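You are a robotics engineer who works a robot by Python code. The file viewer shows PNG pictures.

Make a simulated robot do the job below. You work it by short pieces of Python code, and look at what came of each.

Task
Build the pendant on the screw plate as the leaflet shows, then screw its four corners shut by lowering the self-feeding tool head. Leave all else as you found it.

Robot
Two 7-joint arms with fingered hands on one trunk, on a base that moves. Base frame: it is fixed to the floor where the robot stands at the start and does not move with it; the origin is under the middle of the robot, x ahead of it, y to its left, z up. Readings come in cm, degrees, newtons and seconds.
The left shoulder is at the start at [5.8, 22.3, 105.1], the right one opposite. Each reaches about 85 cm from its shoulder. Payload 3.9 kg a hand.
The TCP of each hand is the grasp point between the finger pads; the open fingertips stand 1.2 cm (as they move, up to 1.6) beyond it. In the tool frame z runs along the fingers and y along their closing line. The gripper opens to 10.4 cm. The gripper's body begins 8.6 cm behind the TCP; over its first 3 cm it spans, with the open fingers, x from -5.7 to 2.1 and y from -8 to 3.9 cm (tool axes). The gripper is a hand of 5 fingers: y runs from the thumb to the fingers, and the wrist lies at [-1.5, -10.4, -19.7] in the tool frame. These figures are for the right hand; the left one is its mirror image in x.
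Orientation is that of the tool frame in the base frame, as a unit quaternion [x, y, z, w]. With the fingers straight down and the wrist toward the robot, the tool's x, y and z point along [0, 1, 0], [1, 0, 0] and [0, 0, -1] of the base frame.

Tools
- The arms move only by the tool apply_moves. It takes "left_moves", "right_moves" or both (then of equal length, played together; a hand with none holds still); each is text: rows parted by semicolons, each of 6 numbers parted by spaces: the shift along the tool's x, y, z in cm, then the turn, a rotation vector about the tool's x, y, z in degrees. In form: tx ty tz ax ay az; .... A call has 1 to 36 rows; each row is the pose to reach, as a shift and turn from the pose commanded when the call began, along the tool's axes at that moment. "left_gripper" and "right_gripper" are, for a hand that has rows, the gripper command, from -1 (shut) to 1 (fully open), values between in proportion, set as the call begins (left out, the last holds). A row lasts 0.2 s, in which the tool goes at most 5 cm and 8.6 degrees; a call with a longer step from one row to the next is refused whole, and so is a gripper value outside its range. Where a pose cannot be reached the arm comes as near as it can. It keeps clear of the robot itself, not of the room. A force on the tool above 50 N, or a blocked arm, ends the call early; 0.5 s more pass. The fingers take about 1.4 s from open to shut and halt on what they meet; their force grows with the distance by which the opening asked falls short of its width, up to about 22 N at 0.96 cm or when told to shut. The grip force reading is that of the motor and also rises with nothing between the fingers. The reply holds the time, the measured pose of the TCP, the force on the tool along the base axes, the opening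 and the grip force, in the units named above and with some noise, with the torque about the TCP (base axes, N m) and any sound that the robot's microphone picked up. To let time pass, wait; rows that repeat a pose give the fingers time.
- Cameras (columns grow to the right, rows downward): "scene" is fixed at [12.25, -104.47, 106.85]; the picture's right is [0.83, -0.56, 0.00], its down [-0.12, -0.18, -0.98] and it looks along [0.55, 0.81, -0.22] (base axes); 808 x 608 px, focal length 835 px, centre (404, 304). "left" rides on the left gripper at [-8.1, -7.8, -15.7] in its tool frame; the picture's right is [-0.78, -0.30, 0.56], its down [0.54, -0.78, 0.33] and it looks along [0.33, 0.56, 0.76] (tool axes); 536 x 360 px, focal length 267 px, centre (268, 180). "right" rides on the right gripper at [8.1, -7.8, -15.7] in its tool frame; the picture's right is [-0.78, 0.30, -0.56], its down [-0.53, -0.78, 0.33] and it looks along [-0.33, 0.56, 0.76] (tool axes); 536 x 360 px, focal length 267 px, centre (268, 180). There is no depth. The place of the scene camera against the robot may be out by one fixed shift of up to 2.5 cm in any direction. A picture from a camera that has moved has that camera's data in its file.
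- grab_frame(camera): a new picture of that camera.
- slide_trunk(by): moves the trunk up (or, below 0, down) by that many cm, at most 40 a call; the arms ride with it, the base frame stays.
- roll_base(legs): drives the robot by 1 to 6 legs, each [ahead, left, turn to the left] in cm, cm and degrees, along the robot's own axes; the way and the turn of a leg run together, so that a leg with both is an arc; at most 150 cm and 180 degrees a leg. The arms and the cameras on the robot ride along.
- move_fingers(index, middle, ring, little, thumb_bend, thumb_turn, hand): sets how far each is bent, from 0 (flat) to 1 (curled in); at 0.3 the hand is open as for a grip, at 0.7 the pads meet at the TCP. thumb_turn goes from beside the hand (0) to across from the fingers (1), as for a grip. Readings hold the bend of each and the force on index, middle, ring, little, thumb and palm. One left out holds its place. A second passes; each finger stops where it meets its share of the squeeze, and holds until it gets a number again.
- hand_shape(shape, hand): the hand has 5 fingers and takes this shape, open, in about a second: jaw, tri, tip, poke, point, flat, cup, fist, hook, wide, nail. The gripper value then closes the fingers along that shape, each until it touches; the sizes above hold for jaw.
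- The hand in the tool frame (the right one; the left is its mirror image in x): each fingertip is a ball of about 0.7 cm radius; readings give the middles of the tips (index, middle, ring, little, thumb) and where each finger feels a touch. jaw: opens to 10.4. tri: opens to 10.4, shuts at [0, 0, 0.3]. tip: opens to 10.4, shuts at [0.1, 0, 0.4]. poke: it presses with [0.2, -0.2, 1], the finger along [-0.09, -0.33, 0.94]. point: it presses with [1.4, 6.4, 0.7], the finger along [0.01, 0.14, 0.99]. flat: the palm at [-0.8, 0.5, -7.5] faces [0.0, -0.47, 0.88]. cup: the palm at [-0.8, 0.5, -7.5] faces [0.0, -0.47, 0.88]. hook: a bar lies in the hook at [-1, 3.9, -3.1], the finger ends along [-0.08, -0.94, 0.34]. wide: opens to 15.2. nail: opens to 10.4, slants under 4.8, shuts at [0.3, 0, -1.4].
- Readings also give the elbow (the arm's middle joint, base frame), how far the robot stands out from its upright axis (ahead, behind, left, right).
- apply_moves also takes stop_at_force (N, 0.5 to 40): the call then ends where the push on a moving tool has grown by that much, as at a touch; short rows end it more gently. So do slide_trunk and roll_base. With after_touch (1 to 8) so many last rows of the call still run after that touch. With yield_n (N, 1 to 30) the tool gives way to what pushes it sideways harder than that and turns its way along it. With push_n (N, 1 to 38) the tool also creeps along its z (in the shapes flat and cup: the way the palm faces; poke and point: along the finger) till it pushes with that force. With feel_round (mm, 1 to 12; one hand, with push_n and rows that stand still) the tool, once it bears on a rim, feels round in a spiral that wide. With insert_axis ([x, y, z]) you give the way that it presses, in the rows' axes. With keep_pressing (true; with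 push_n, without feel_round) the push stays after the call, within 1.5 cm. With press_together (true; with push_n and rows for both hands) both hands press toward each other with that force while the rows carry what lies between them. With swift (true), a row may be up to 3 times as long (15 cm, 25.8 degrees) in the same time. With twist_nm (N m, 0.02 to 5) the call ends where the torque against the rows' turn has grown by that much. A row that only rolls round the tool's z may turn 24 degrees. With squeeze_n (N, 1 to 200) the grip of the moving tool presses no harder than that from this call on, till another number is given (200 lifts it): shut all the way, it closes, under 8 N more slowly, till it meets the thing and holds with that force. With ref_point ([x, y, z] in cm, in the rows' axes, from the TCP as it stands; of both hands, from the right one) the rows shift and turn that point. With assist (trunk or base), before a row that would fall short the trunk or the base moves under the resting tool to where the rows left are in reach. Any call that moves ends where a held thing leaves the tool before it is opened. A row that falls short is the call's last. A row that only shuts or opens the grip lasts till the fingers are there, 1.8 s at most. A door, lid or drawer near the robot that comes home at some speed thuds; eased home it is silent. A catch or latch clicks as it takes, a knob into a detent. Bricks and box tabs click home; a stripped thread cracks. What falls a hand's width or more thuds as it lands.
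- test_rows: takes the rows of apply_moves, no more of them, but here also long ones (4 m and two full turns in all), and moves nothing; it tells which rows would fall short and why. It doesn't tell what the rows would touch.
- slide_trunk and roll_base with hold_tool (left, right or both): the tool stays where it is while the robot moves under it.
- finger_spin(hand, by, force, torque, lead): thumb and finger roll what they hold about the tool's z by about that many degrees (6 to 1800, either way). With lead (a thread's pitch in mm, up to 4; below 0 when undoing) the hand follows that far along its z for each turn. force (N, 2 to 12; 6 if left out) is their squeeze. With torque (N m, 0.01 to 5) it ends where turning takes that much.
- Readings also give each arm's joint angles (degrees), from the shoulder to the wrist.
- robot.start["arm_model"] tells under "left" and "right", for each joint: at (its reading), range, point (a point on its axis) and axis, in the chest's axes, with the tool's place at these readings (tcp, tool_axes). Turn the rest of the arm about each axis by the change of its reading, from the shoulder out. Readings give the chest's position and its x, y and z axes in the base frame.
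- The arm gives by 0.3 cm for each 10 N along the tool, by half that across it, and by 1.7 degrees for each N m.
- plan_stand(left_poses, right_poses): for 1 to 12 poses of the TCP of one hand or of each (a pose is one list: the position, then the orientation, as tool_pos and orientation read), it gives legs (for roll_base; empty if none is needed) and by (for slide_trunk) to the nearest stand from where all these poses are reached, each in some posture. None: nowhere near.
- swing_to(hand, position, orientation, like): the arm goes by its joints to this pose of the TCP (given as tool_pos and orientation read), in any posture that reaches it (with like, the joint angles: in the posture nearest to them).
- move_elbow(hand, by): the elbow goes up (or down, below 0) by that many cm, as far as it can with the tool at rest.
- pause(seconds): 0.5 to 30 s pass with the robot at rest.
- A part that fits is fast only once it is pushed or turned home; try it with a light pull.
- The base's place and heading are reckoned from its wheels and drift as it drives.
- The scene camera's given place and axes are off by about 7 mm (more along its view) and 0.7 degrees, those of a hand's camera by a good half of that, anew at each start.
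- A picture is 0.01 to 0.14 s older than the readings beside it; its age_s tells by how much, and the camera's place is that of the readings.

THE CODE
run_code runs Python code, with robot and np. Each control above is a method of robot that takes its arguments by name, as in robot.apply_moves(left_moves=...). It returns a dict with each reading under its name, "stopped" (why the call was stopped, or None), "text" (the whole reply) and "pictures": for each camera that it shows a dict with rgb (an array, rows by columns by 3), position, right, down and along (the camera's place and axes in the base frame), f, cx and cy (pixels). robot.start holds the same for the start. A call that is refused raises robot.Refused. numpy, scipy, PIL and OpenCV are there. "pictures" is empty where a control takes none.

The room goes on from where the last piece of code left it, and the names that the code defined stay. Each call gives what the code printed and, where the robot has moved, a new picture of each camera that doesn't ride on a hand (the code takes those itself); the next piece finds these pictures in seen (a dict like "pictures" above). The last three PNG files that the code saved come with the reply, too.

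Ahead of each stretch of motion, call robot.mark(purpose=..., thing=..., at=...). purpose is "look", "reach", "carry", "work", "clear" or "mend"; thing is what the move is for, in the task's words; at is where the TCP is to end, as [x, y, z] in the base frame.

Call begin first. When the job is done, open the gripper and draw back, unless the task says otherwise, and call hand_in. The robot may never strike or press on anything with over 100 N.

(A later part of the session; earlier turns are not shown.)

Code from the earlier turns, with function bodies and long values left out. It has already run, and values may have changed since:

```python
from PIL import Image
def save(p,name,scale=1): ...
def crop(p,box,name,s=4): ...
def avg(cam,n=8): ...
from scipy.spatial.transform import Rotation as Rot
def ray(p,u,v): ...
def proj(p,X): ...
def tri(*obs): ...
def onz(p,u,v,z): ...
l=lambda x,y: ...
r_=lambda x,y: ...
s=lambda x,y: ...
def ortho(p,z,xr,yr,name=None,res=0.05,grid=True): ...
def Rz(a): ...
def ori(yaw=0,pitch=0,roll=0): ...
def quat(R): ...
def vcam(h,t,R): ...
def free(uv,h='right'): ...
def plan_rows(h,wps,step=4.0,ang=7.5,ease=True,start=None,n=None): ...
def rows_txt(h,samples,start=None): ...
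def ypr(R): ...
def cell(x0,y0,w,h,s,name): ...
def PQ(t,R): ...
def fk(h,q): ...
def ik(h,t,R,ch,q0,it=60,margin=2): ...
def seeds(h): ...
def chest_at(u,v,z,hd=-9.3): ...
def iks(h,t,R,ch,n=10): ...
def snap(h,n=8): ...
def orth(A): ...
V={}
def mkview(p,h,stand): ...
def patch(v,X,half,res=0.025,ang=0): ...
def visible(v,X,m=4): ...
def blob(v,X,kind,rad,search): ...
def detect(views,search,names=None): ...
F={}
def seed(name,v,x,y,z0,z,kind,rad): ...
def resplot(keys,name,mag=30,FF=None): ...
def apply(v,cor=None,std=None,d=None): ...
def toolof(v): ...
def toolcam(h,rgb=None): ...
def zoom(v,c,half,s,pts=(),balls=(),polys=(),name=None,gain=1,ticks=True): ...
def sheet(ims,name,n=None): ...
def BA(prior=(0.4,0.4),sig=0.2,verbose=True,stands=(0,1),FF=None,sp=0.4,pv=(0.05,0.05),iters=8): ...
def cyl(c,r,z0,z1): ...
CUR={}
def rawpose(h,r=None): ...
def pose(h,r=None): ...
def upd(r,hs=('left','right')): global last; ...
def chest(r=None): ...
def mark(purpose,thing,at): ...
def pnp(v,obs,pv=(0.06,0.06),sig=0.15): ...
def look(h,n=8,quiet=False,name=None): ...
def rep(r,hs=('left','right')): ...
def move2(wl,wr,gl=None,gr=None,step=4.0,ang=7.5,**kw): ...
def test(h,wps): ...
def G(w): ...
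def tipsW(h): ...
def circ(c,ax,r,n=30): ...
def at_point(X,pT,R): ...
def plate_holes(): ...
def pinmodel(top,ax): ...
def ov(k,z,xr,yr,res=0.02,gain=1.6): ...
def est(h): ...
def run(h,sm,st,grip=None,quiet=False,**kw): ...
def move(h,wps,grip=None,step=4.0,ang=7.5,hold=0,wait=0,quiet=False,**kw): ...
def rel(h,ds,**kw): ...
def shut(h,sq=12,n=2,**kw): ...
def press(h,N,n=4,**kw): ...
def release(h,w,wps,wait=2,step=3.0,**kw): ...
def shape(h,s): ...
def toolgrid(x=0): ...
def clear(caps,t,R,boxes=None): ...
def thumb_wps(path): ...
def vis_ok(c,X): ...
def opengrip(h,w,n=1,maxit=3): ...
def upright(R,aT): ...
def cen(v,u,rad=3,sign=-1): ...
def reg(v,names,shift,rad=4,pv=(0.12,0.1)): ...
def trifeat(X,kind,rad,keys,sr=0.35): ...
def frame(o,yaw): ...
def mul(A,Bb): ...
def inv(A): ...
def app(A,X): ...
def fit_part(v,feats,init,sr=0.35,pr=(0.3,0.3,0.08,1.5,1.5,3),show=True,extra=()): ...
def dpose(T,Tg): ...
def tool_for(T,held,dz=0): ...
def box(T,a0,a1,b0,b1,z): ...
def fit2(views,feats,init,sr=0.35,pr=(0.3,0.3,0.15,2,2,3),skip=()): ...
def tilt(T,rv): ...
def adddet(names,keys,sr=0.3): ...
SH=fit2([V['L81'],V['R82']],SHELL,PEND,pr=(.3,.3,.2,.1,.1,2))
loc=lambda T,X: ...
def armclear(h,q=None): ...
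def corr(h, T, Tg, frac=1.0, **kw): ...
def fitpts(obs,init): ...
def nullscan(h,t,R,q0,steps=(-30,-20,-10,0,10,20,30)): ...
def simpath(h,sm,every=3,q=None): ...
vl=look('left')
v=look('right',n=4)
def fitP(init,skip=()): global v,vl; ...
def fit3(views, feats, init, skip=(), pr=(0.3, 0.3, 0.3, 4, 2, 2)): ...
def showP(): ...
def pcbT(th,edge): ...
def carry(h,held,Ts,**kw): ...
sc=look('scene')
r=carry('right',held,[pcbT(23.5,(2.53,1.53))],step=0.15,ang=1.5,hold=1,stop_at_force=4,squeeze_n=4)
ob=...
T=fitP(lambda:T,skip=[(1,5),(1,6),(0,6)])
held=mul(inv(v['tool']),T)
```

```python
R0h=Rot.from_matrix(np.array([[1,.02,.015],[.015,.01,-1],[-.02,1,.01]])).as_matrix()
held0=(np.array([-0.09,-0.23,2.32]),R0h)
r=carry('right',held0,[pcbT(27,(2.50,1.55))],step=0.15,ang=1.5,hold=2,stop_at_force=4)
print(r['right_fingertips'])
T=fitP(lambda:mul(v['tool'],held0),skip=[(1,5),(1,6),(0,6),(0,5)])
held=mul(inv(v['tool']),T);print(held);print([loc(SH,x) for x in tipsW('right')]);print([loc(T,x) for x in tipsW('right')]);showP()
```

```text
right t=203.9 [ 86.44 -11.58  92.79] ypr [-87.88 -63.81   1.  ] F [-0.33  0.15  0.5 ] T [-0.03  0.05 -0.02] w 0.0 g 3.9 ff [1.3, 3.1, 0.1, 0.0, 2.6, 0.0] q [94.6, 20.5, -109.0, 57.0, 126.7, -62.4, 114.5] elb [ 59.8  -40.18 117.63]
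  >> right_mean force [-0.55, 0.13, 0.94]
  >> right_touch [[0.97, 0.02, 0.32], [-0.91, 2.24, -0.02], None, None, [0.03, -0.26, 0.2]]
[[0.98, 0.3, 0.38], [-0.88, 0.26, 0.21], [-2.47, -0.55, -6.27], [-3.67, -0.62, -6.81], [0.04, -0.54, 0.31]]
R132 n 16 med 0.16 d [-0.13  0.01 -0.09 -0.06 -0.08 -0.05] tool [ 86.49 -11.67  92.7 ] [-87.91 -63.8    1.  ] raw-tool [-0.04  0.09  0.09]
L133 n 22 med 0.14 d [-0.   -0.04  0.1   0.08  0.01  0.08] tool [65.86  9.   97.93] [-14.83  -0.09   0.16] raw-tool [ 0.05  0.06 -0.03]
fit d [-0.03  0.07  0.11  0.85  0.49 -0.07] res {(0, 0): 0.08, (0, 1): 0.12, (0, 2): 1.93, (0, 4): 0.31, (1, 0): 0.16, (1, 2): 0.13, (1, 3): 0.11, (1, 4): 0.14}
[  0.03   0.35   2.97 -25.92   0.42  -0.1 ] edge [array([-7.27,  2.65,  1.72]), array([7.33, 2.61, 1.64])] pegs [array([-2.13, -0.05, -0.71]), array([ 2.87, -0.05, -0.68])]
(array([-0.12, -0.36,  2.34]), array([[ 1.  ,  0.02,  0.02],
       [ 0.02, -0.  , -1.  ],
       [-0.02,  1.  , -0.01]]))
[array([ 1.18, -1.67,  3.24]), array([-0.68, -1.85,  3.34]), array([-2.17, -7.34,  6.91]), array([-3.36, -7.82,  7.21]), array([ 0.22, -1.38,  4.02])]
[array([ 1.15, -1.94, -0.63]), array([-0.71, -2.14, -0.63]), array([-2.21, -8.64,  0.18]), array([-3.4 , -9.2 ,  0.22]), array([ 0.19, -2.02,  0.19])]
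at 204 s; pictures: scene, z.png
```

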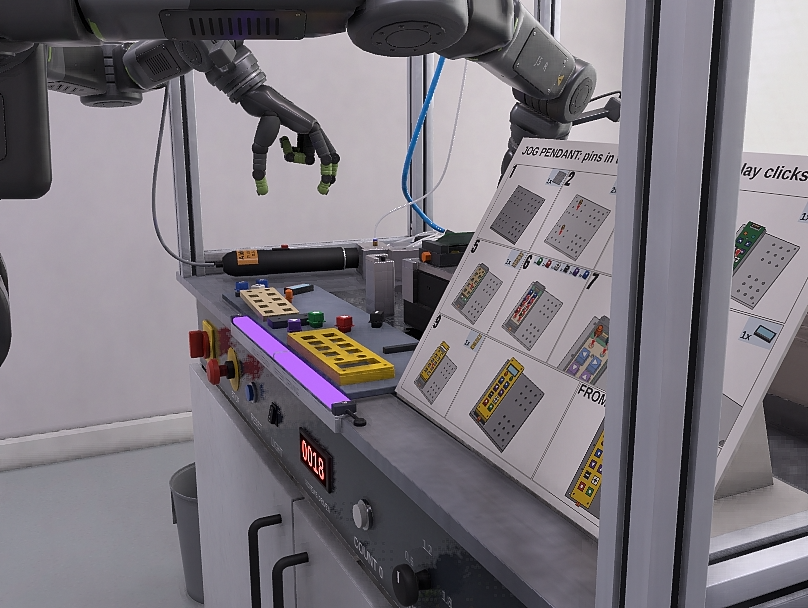

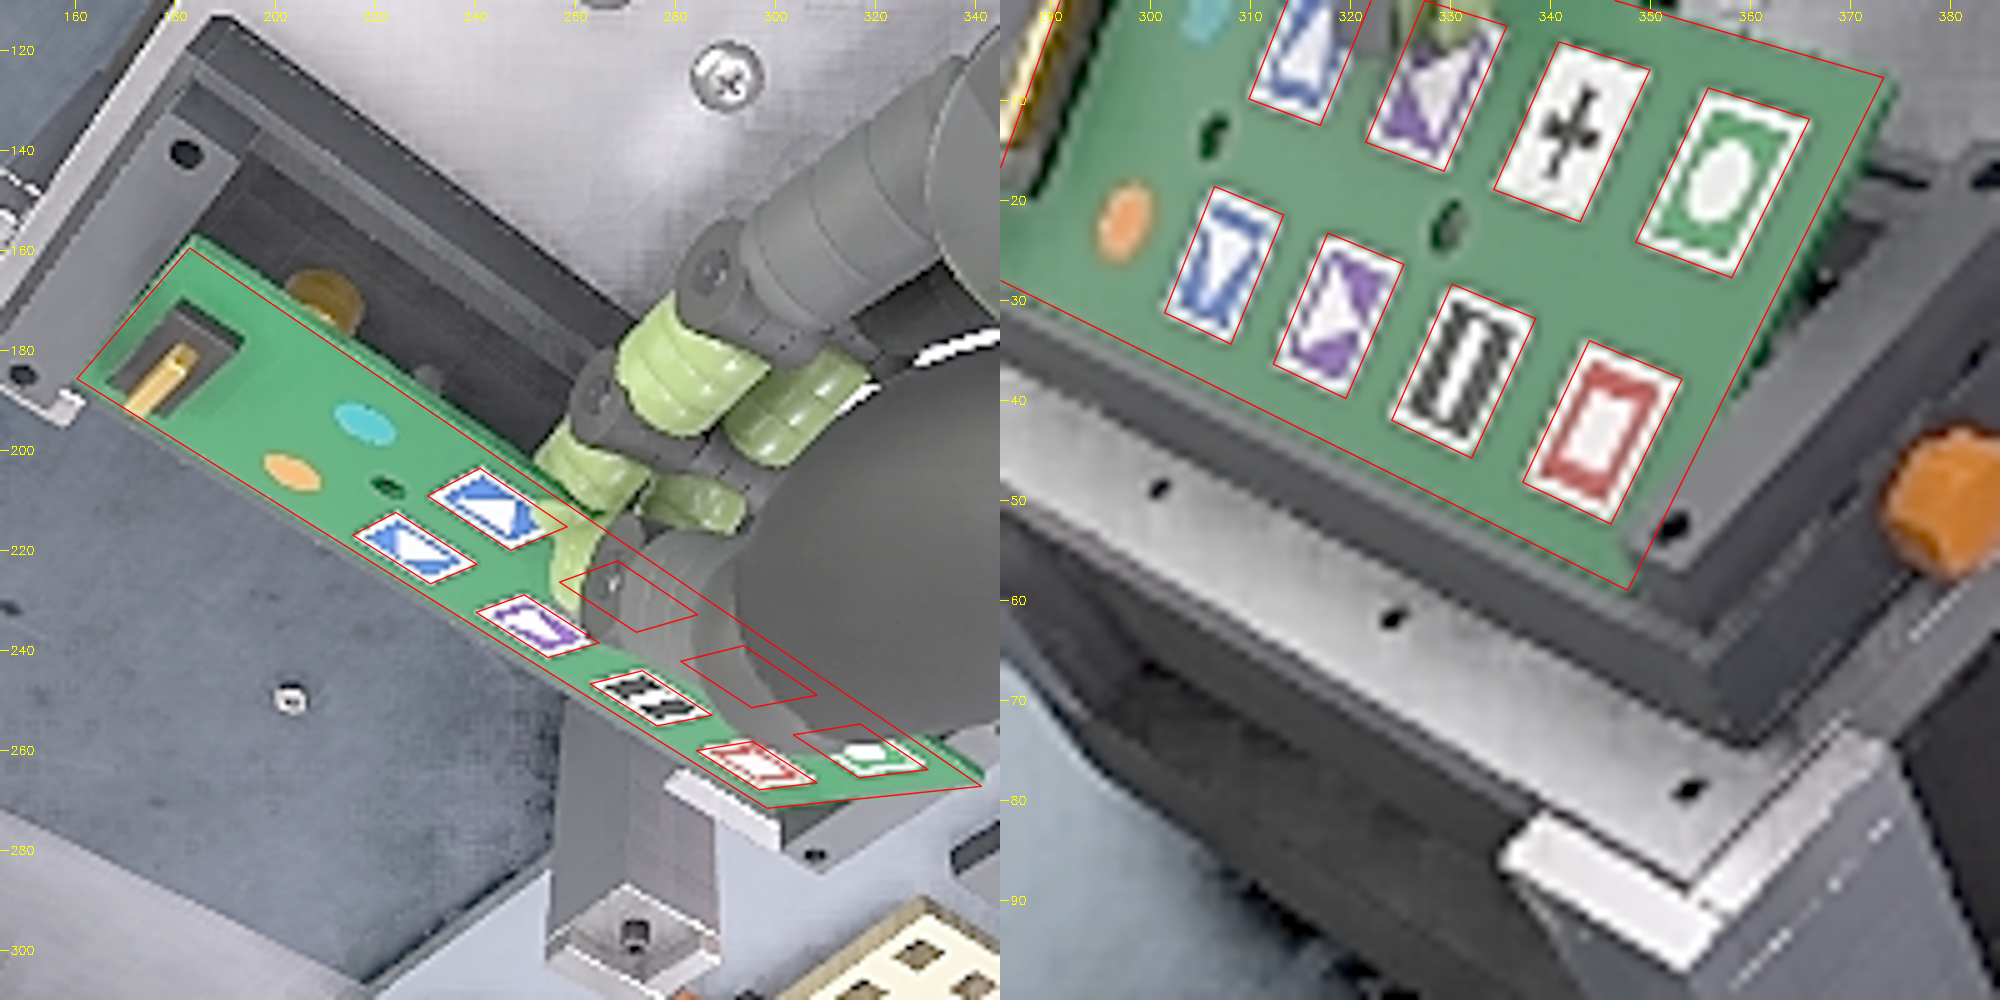

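```python
r=upd(robot.move_fingers(thumb_bend=0.48,hand='right'),('right',));rep(r,('right',));print(r['right_fingertips'],r['right_bend'])
T=fitP(lambda:pcbT(29,(2.6,1.6)),skip=[(1,5),(1,6),(0,6),(0,5)])
print([loc(SH,x) for x in tipsW('right')]);print([loc(T,x) for x in tipsW('right')]);showP()
```

```text
right t=205.2 [ 86.41 -11.57  92.78] ypr [-87.8  -63.8    0.91] F [ 0.03 -0.2   0.4 ] T [-0.01 -0.04 -0.01] w 1.13 g 0.3 ff [0.0, 0.6, 0.0, 0.0, 0.0, 0.0] q [94.7, 20.6, -109.0, 57.3, 126.7, -62.3, 114.6] elb [ 59.55 -39.94 117.84]
  >> right_mean force [0.06, -0.39, 0.74]
  >> right_touch [None, [-0.8, 2.32, -0.13], None, None, None]
[[0.89, 0.37, 0.45], [-0.93, 0.15, 0.32], [-2.47, -0.55, -6.27], [-3.59, -0.61, -6.84], [-0.17, -2.08, 0.39]] [0.71, 0.71, 1.0, 1.0, 0.69, 1.0]
R134 n 15 med 0.13 d [-0.13  0.01 -0.1  -0.07 -0.07 -0.05] tool [ 86.46 -11.66  92.68] [-87.88 -63.84   1.03] raw-tool [-0.04  0.09  0.1 ]
L135 n 22 med 0.14 d [-0.01 -0.05  0.1   0.08  0.01  0.09] tool [65.87  9.01 97.94] [-14.81  -0.09   0.17] raw-tool [ 0.05  0.07 -0.04]
fit d [ 0.04 -0.02 -0.04 -0.4   0.18 -0.09] res {(0, 0): 0.01, (0, 1): 0.02, (1, 0): 0.02, (1, 2): 0.15, (1, 3): 0.11, (1, 4): 0.1}
[  0.04   0.42   3.04 -29.4    0.26  -0.06] edge [array([-7.26,  2.62,  1.64]), array([7.34, 2.6 , 1.6 ])] pegs [array([-2.14, -0.03, -0.8 ]), array([ 2.86, -0.03, -0.79])]
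[array([ 1.06, -1.63,  3.13]), array([-0.76, -1.69,  3.37]), array([-2.2 , -7.33,  6.89]), array([-3.31, -7.84,  7.19]), array([-0.04, -0.63,  5.35])]
[array([ 1.02, -1.83, -0.92]), array([-0.81, -2.  , -0.75]), array([-2.24, -8.64, -0.46]), array([-3.36, -9.23, -0.45]), array([-0.09, -2.05,  1.5 ])]
at 205 s; pictures: scene, z.png
```

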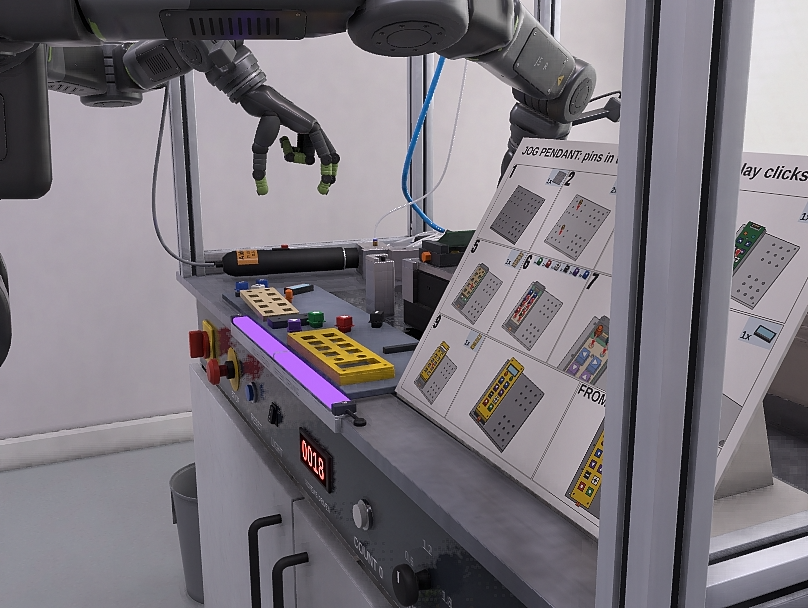

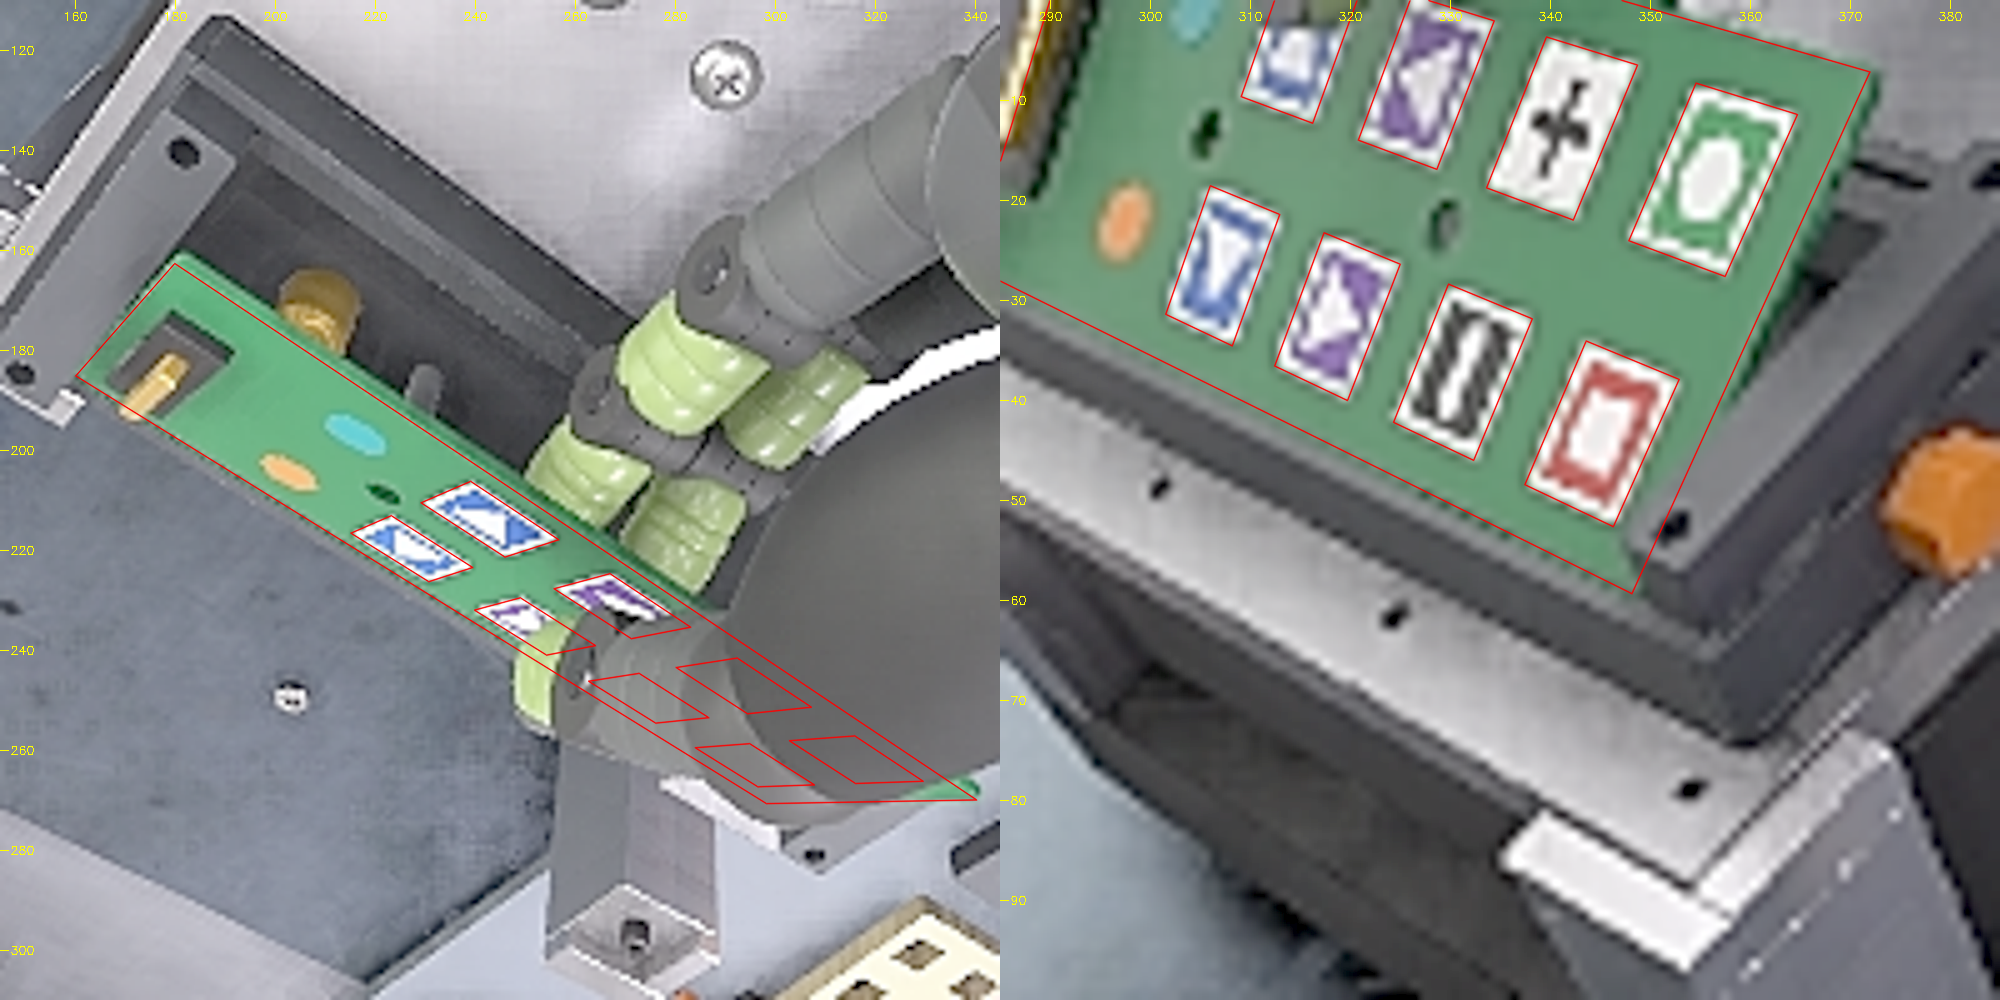

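```python
pT=np.array([0,0.3,0.38])
def atp(X,R): return (np.array(X)-R@pT,R)
st=est('right');tool=CUR['right'];off=st[0]-tool[0]
print(loc(SH,app(tool,pT)))
w=[atp(app(SH,[0.17,-1.88,3.02])+off,ori(-89,-46,0.5)),atp(app(SH,[0.17,-2.18,2.52])+off,ori(-90,-28,0))]
r=move('right',w,step=0.2,ang=5,hold=2,stop_at_force=3)
print(r['right_fingertips'],r['right_bend'])
T=fitP(lambda:pcbT(19,(2.6,1.6)),skip=[(1,5),(1,6),(0,6),(0,5)])
print([loc(SH,x) for x in tipsW('right')]);print([loc(T,x) for x in tipsW('right')]);showP()
```

```text
[ 0.17 -1.68  3.22]
right t=207.5 [ 86.38 -11.68  92.15] ypr [-90.21 -27.53   0.18] F [-0.36  0.35  0.4 ] T [ 0.   -0.01  0.02] w 2.84 g 0.1 ff [0.0, 0.1, 0.0, 0.0, 0.0, 0.0] q [101.0, 1.2, -119.5, 46.5, 109.8, -81.6, 131.4] elb [ 60.66 -29.47 121.12]
  >> right_mean force [-0.06, -0.43, 0.17]
[[0.89, 0.37, 0.45], [-0.94, 0.32, 0.34], [-2.47, -0.55, -6.27], [-3.59, -0.61, -6.84], [-0.39, -3.77, 0.43]] [0.71, 0.71, 1.0, 1.0, 0.46, 1.0]
R136 n 11 med 0.16 d [-0.17 -0.04 -0.06  0.01 -0.05 -0.09] tool [ 86.5  -11.85  92.06] [-90.1  -27.54   0.17] raw-tool [-0.12  0.17  0.09]
L137 n 22 med 0.12 d [-0.01 -0.04  0.1   0.08  0.01  0.08] tool [65.86  9.   97.93] [-14.82  -0.09   0.16] raw-tool [ 0.05  0.06 -0.03]
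fit d [ 0.06  0.04  0.07 -2.65 -0.05  0.44] res {(0, 0): 0.12, (0, 1): 0.01, (1, 0): 0.44, (1, 2): 0.18, (1, 3): 0.05, (1, 4): 0.12}
[  0.06   0.25   2.74 -21.65  -0.08   0.42] edge [array([-7.25,  2.56,  1.63]), array([7.35, 2.67, 1.64])] pegs [array([-2.17, -0.07, -0.44]), array([ 2.83, -0.11, -0.46])]
[array([ 1.1 , -2.21,  2.47]), array([-0.73, -2.21,  2.58]), array([-2.27, -4.49,  8.84]), array([-3.4 , -4.7 ,  9.37]), array([-0.18,  1.46,  4.4 ])]
[array([ 1.02, -2.19, -1.17]), array([-0.81, -2.22, -1.05]), array([-2.37, -6.64,  3.93]), array([-3.49, -7.02,  4.35]), array([-0.23,  0.52,  1.98])]
at 208 s; pictures: scene, z.png
```

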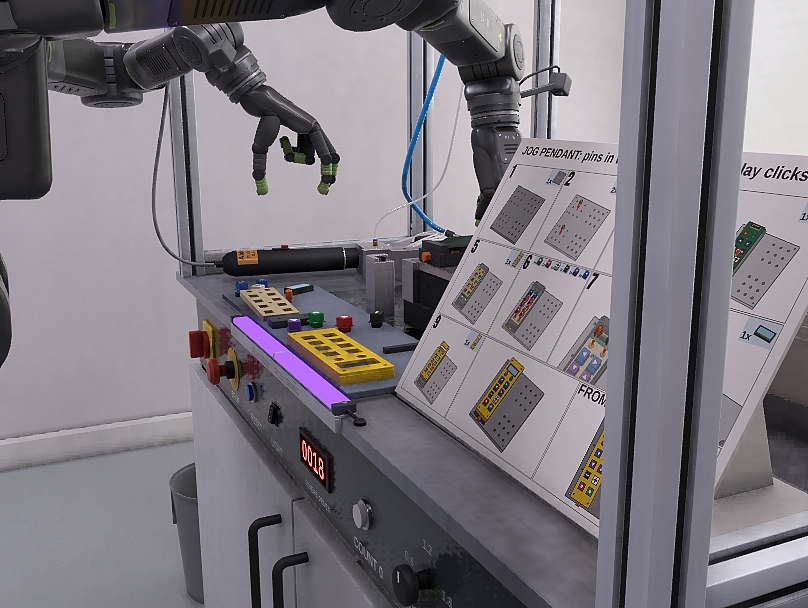

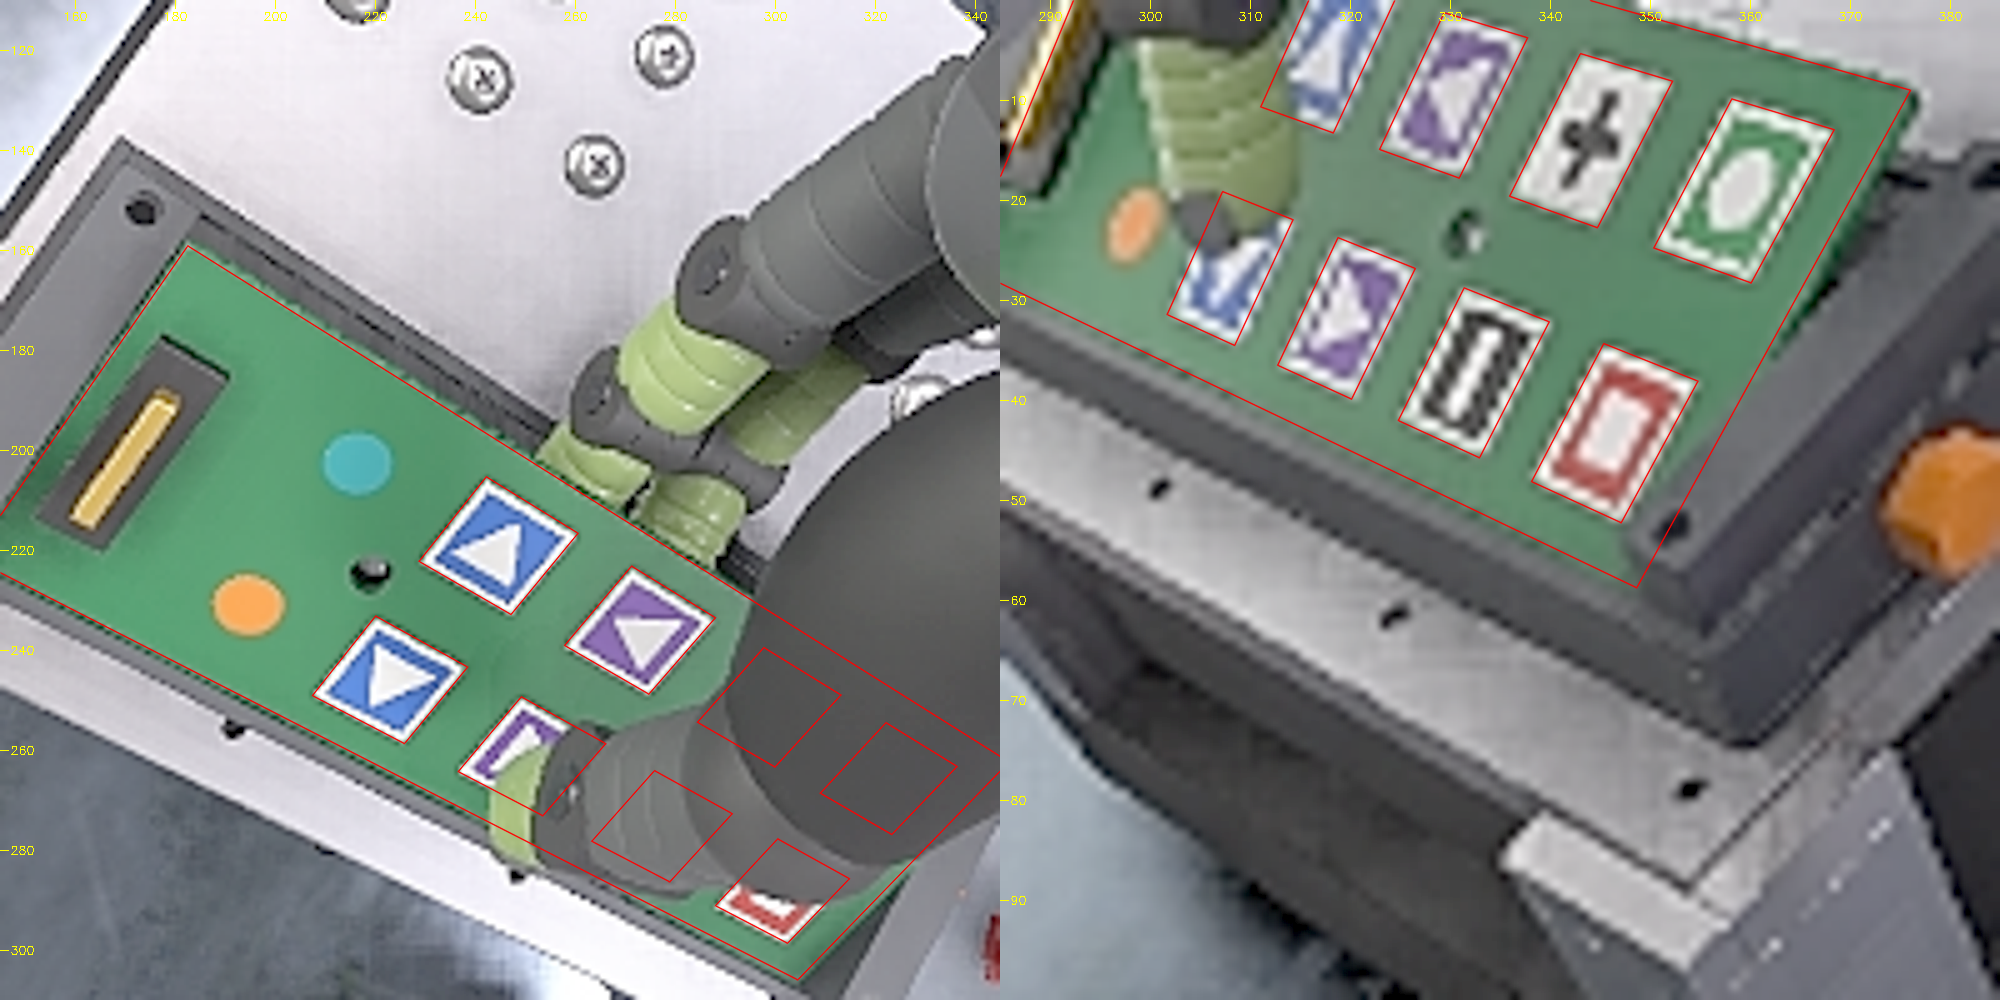

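```python
st=est('right');tool=CUR['right'];off=st[0]-tool[0]
pT=np.array([-0.39,-3.77,0.43])
mark('work','green circuit board',app(SH,[0.7,-5.2,2.7]))
w=[(st[0]+[0.1,-1.6,0.05],st[1]),atp(app(SH,[0.35,-0.8,4.45])+off,ori(-90,-8,0))]
r=move('right',w,step=0.6,ang=6,quiet=True,stop_at_force=3);print(r['stopped'])
v=look('right',n=3)
st=est('right');off=st[0]-CUR['right'][0];print([loc(SH,x) for x in tipsW('right')])
w=[atp(app(SH,[0.35,-0.85,4.05])+off,ori(-90,-8,0)),atp(app(SH,[0.35,-1.3,3.2])+off,ori(-90,-8,0)),atp(app(SH,[0.35,-1.35,2.85])+off,ori(-90,-8,0))]
r=move('right',w,step=0.25,hold=1,stop_at_force=2.5)
T=fitP(lambda:pcbT(0,(2.61,1.62)),skip=[(1,5),(1,6),(0,6),(0,5)])
print([loc(SH,x) for x in tipsW('right')]);showP()
```

```text
None
R138 n 9 med 0.2 d [-0.12 -0.13 -0.06 -0.05  0.02  0.03] tool [ 86.94 -14.39  93.31] [-90.03  -8.1   -0.28] raw-tool [-0.03  0.18  0.12]
[array([ 1.55, -4.92,  3.78]), array([-0.28, -4.89,  3.91]), array([-1.77, -4.96, 10.58]), array([-2.89, -4.99, 11.16]), array([ 0.21, -0.76,  4.46])]
right t=211.6 [ 86.97 -14.81  91.81] ypr [-89.99  -7.84   0.18] F [-0.27  1.07 -0.4 ] T [-0.01 -0.01  0.04] w 2.88 g 0.1 ff [0.1, 0.0, 0.1, 0.0, 0.0, 0.0] q [91.2, -6.7, -100.3, 32.2, 75.0, -101.6, 127.7] elb [ 60.51 -24.49 116.02]
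R139 n 6 med 0.25 d [-0.17 -0.13  0.01 -0.01  0.05 -0.08] tool [ 87.11 -14.97  91.84] [-90.03  -7.73   0.14] raw-tool [-0.14  0.16 -0.03]
L140 n 22 med 0.1 d [ 0.08 -0.02  0.03 -0.    0.03 -0.01] tool [65.86  9.02 97.92] [-14.82  -0.04   0.2 ] raw-tool [-0.01  0.05 -0.02]
fit d [ 0.06  0.02 -0.11 -0.33 -0.01 -0.11] res {(0, 0): 0.11, (0, 1): 0.21, (0, 2): 0.19, (0, 3): 0.52, (0, 4): 0.1, (1, 0): 0.19, (1, 1): 0.07, (1, 2): 0.08, (1, 3): 0.11, (1, 4): 0.19}
[ 0.06  0.02  1.75 -0.33 -0.01 -0.11] edge [array([-7.23,  2.64,  1.58]), array([7.37, 2.61, 1.58])] pegs [array([-2.16, -0.03,  0.61]), array([ 2.84, -0.02,  0.61])]
[array([ 1.72, -5.5 ,  2.32]), array([-0.11, -5.47,  2.43]), array([-1.65, -5.5 ,  9.1 ]), array([-2.77, -5.52,  9.67]), array([ 0.37, -1.33,  2.97])]
at 212 s; pictures: scene, z.png
```

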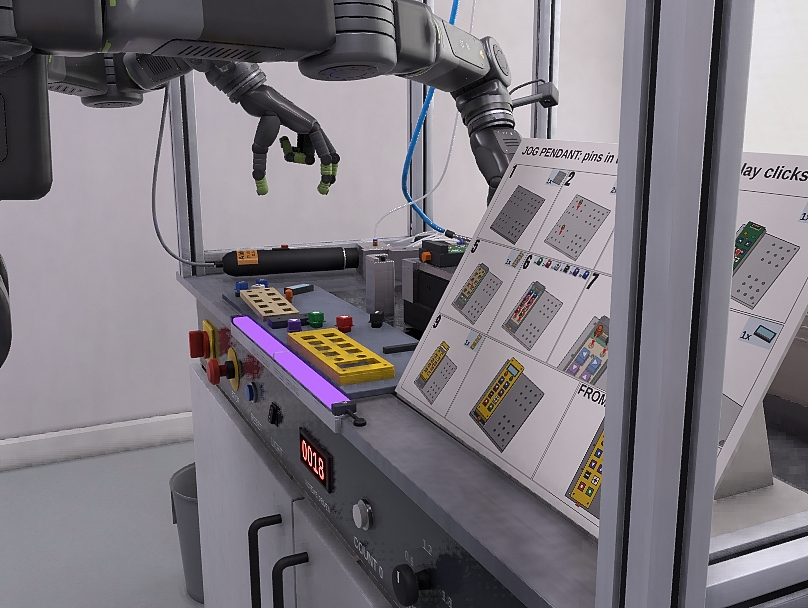

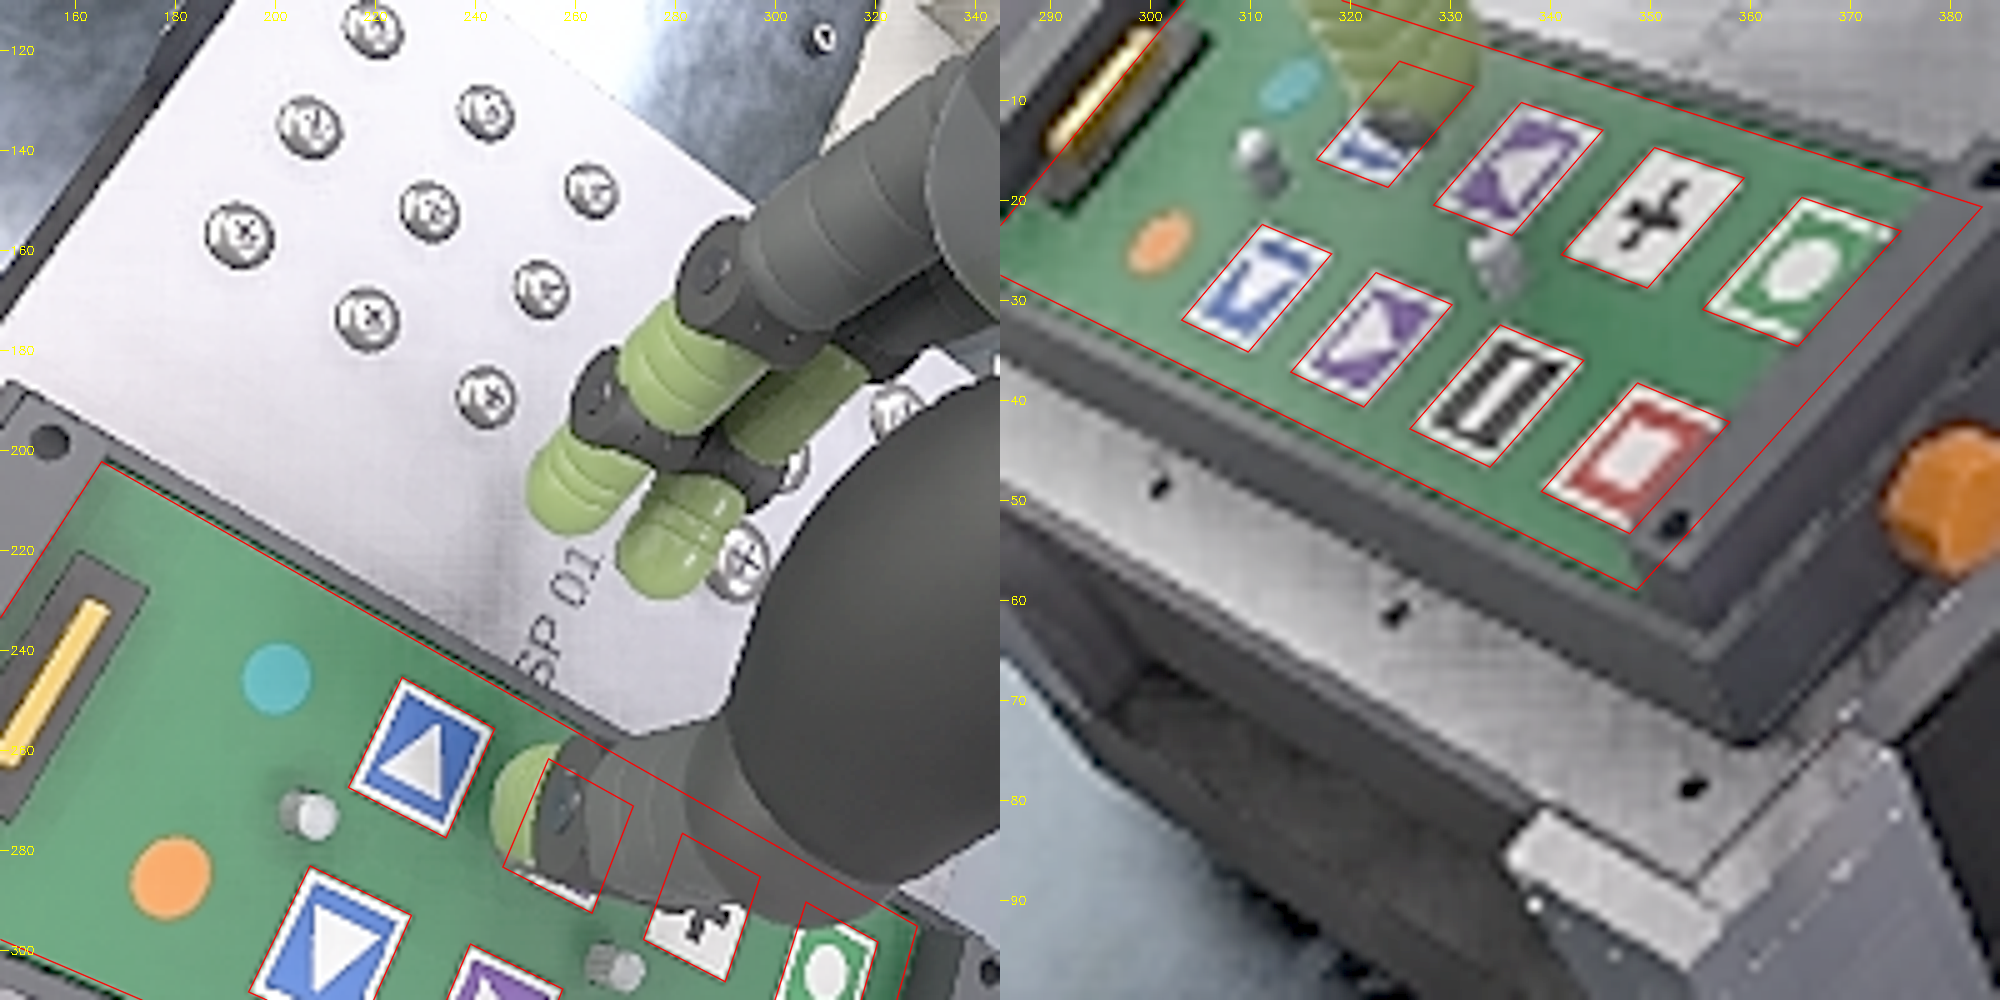

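```python
PCB=T
for n,(a,b) in {'qO':(3.98,1.3),'qT':(3.98,-1.29)}.items(): pass
vl=look('left',n=10)
a=zoom(vl,(400,280),75,7,gain=1.3)
b=zoom(vl,(470,160),60,8,gain=1.3)
Image.fromarray(a).save('z.png');Image.fromarray(b).save('z2.png')
sc=look('scene',n=10);zoom(sc,(295,305),80,8,name='s.png',gain=1.3);
```

```text
L141 n 22 med 0.1 d [ 0.08 -0.01  0.03  0.    0.03 -0.01] tool [65.86  9.02 97.92] [-14.82  -0.04   0.19] raw-tool [-0.01  0.05 -0.02]
at 212 s; pictures: z.png, z2.png, s.png
```

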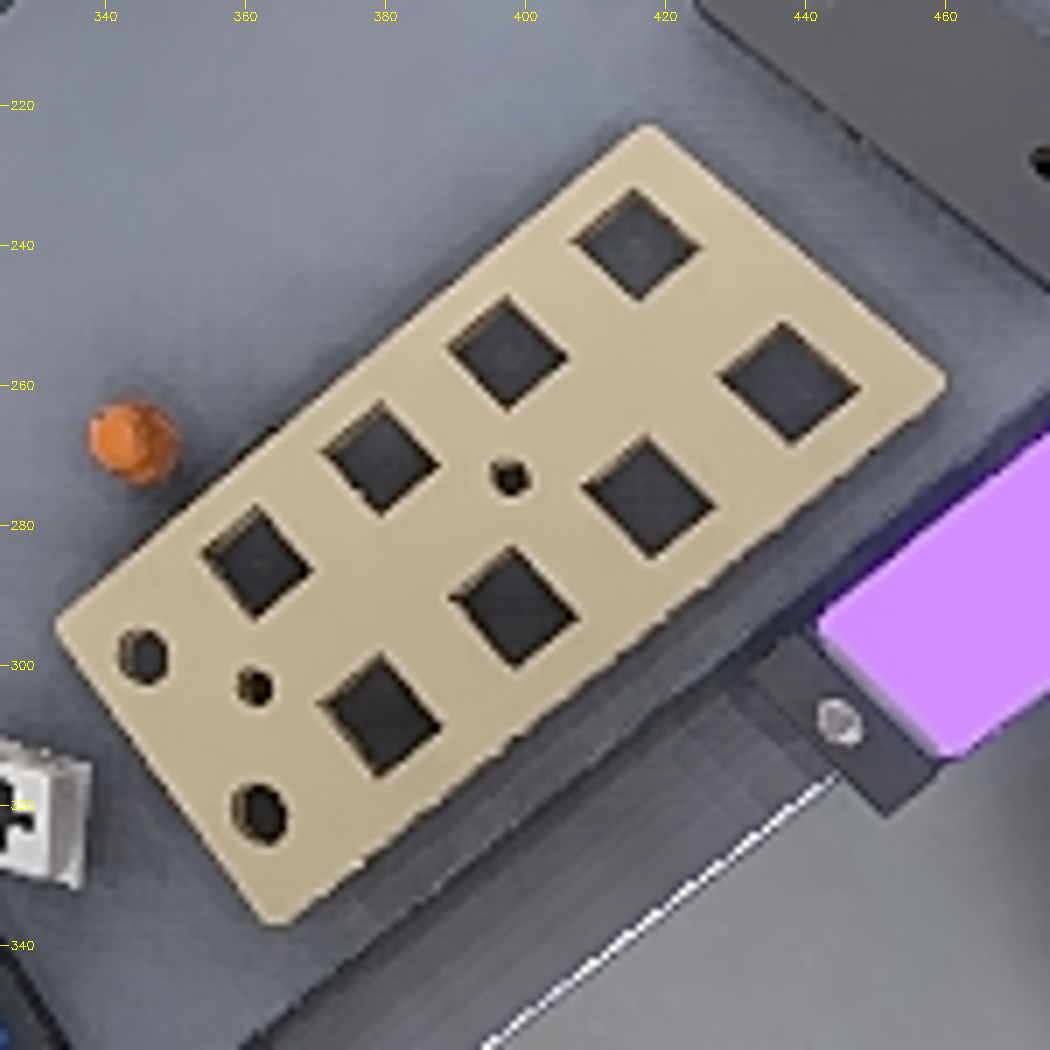

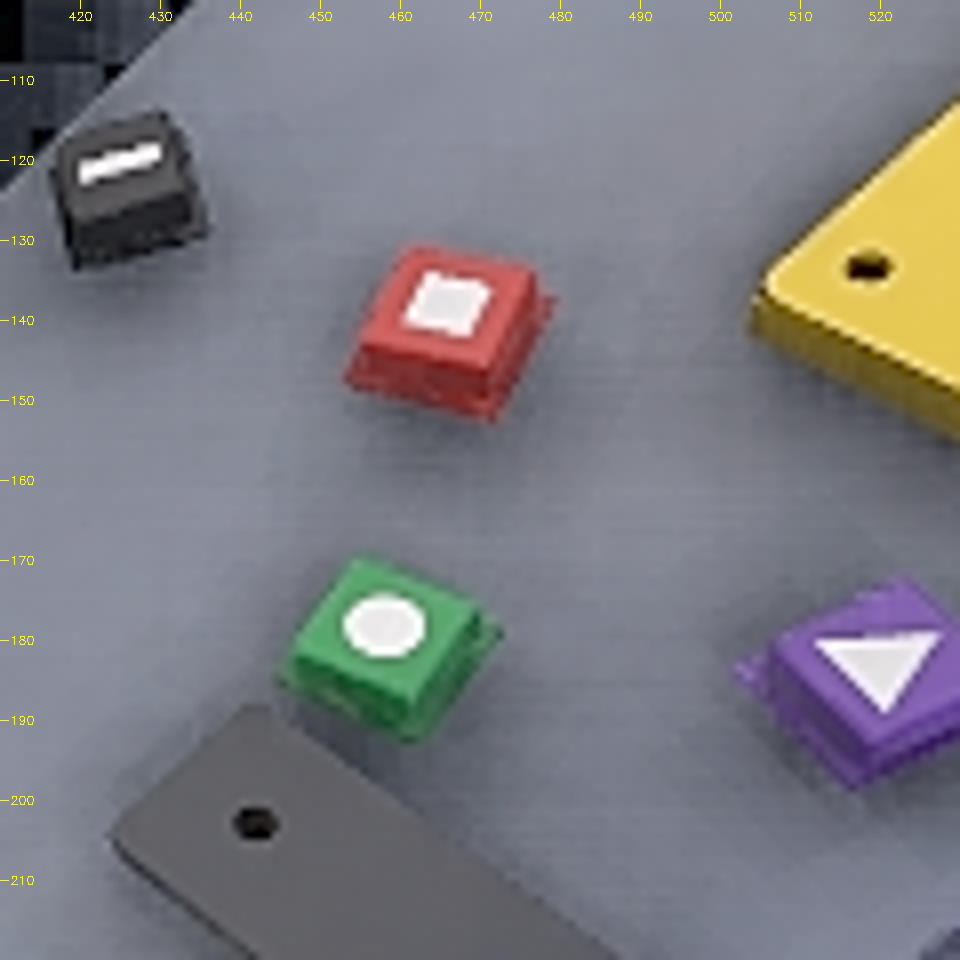

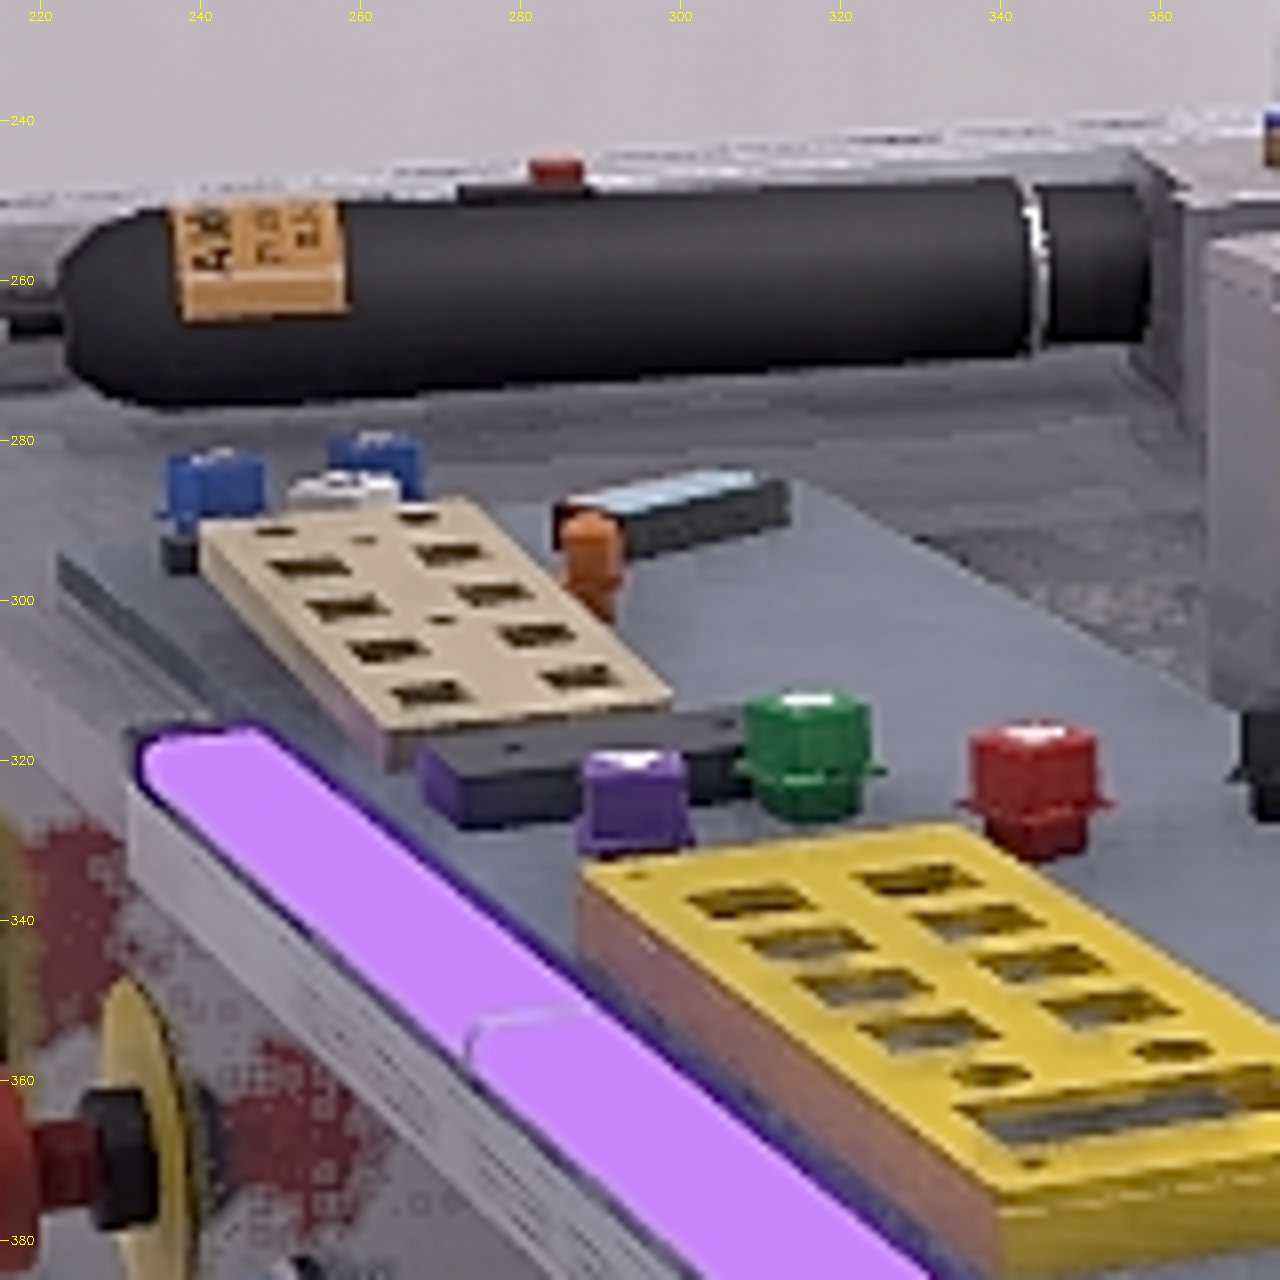

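```python
cl=[np.array([325,205])+np.array(o)/7 for o in [(650,119),(952,380),(275,932),(51,625)]]
cs=[np.array([215,225])+np.array(o)/8 for o in [(675,700),(385,732),(197,523),(462,497)]]
for a,b in zip(cl,cs): print(tri((vl,*a),(sc,*b)))
for z in (82.45,82.55): print(z,[np.round(onz(vl,*a,z),2) for a in cl])
hs=[np.array([325,205])+np.array(o)/7 for o in [(510,479),(255,688),(143,657),(260,815)]]
print([np.round(onz(vl,*a,82.5),2) for a in hs])
print(F['b1']['X'],F['b2']['X'],F['b3']['X'],F['b4']['X'])
Image.fromarray(ov(vl,82.5,(57,73),(-1,22),res=0.02,gain=1.2)).save('z.png')
```

```text
(array([63.6 ,  1.01, 81.92]), [0.4, 0.3])
(array([58.62,  1.05, 81.91]), [0.4, 0.2])
(array([58.64, 13.17, 83.13]), [0.2, 0.1])
(array([63.63, 13.21, 83.14]), [0.4, 0.3])
82.45 [array([63.52,  1.04, 82.45]), array([58.61,  1.08, 82.45]), array([58.68, 13.39, 82.45]), array([63.84, 13.42, 82.45])]
82.55 [array([63.5 ,  1.04, 82.55]), array([58.6 ,  1.08, 82.55]), array([58.67, 13.36, 82.55]), array([63.81, 13.39, 82.55])]
[array([61.11,  6.3 , 82.5 ]), array([61.22, 11.34, 82.5 ]), array([62.57, 12.48, 82.5 ]), array([59.91, 12.49, 82.5 ])]
[61.15 11.22 82.94] [61.13  6.29 82.46] [62.46 12.31 83.04] [59.86 12.32 83.02]
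at 212 s; pictures: z.png
```

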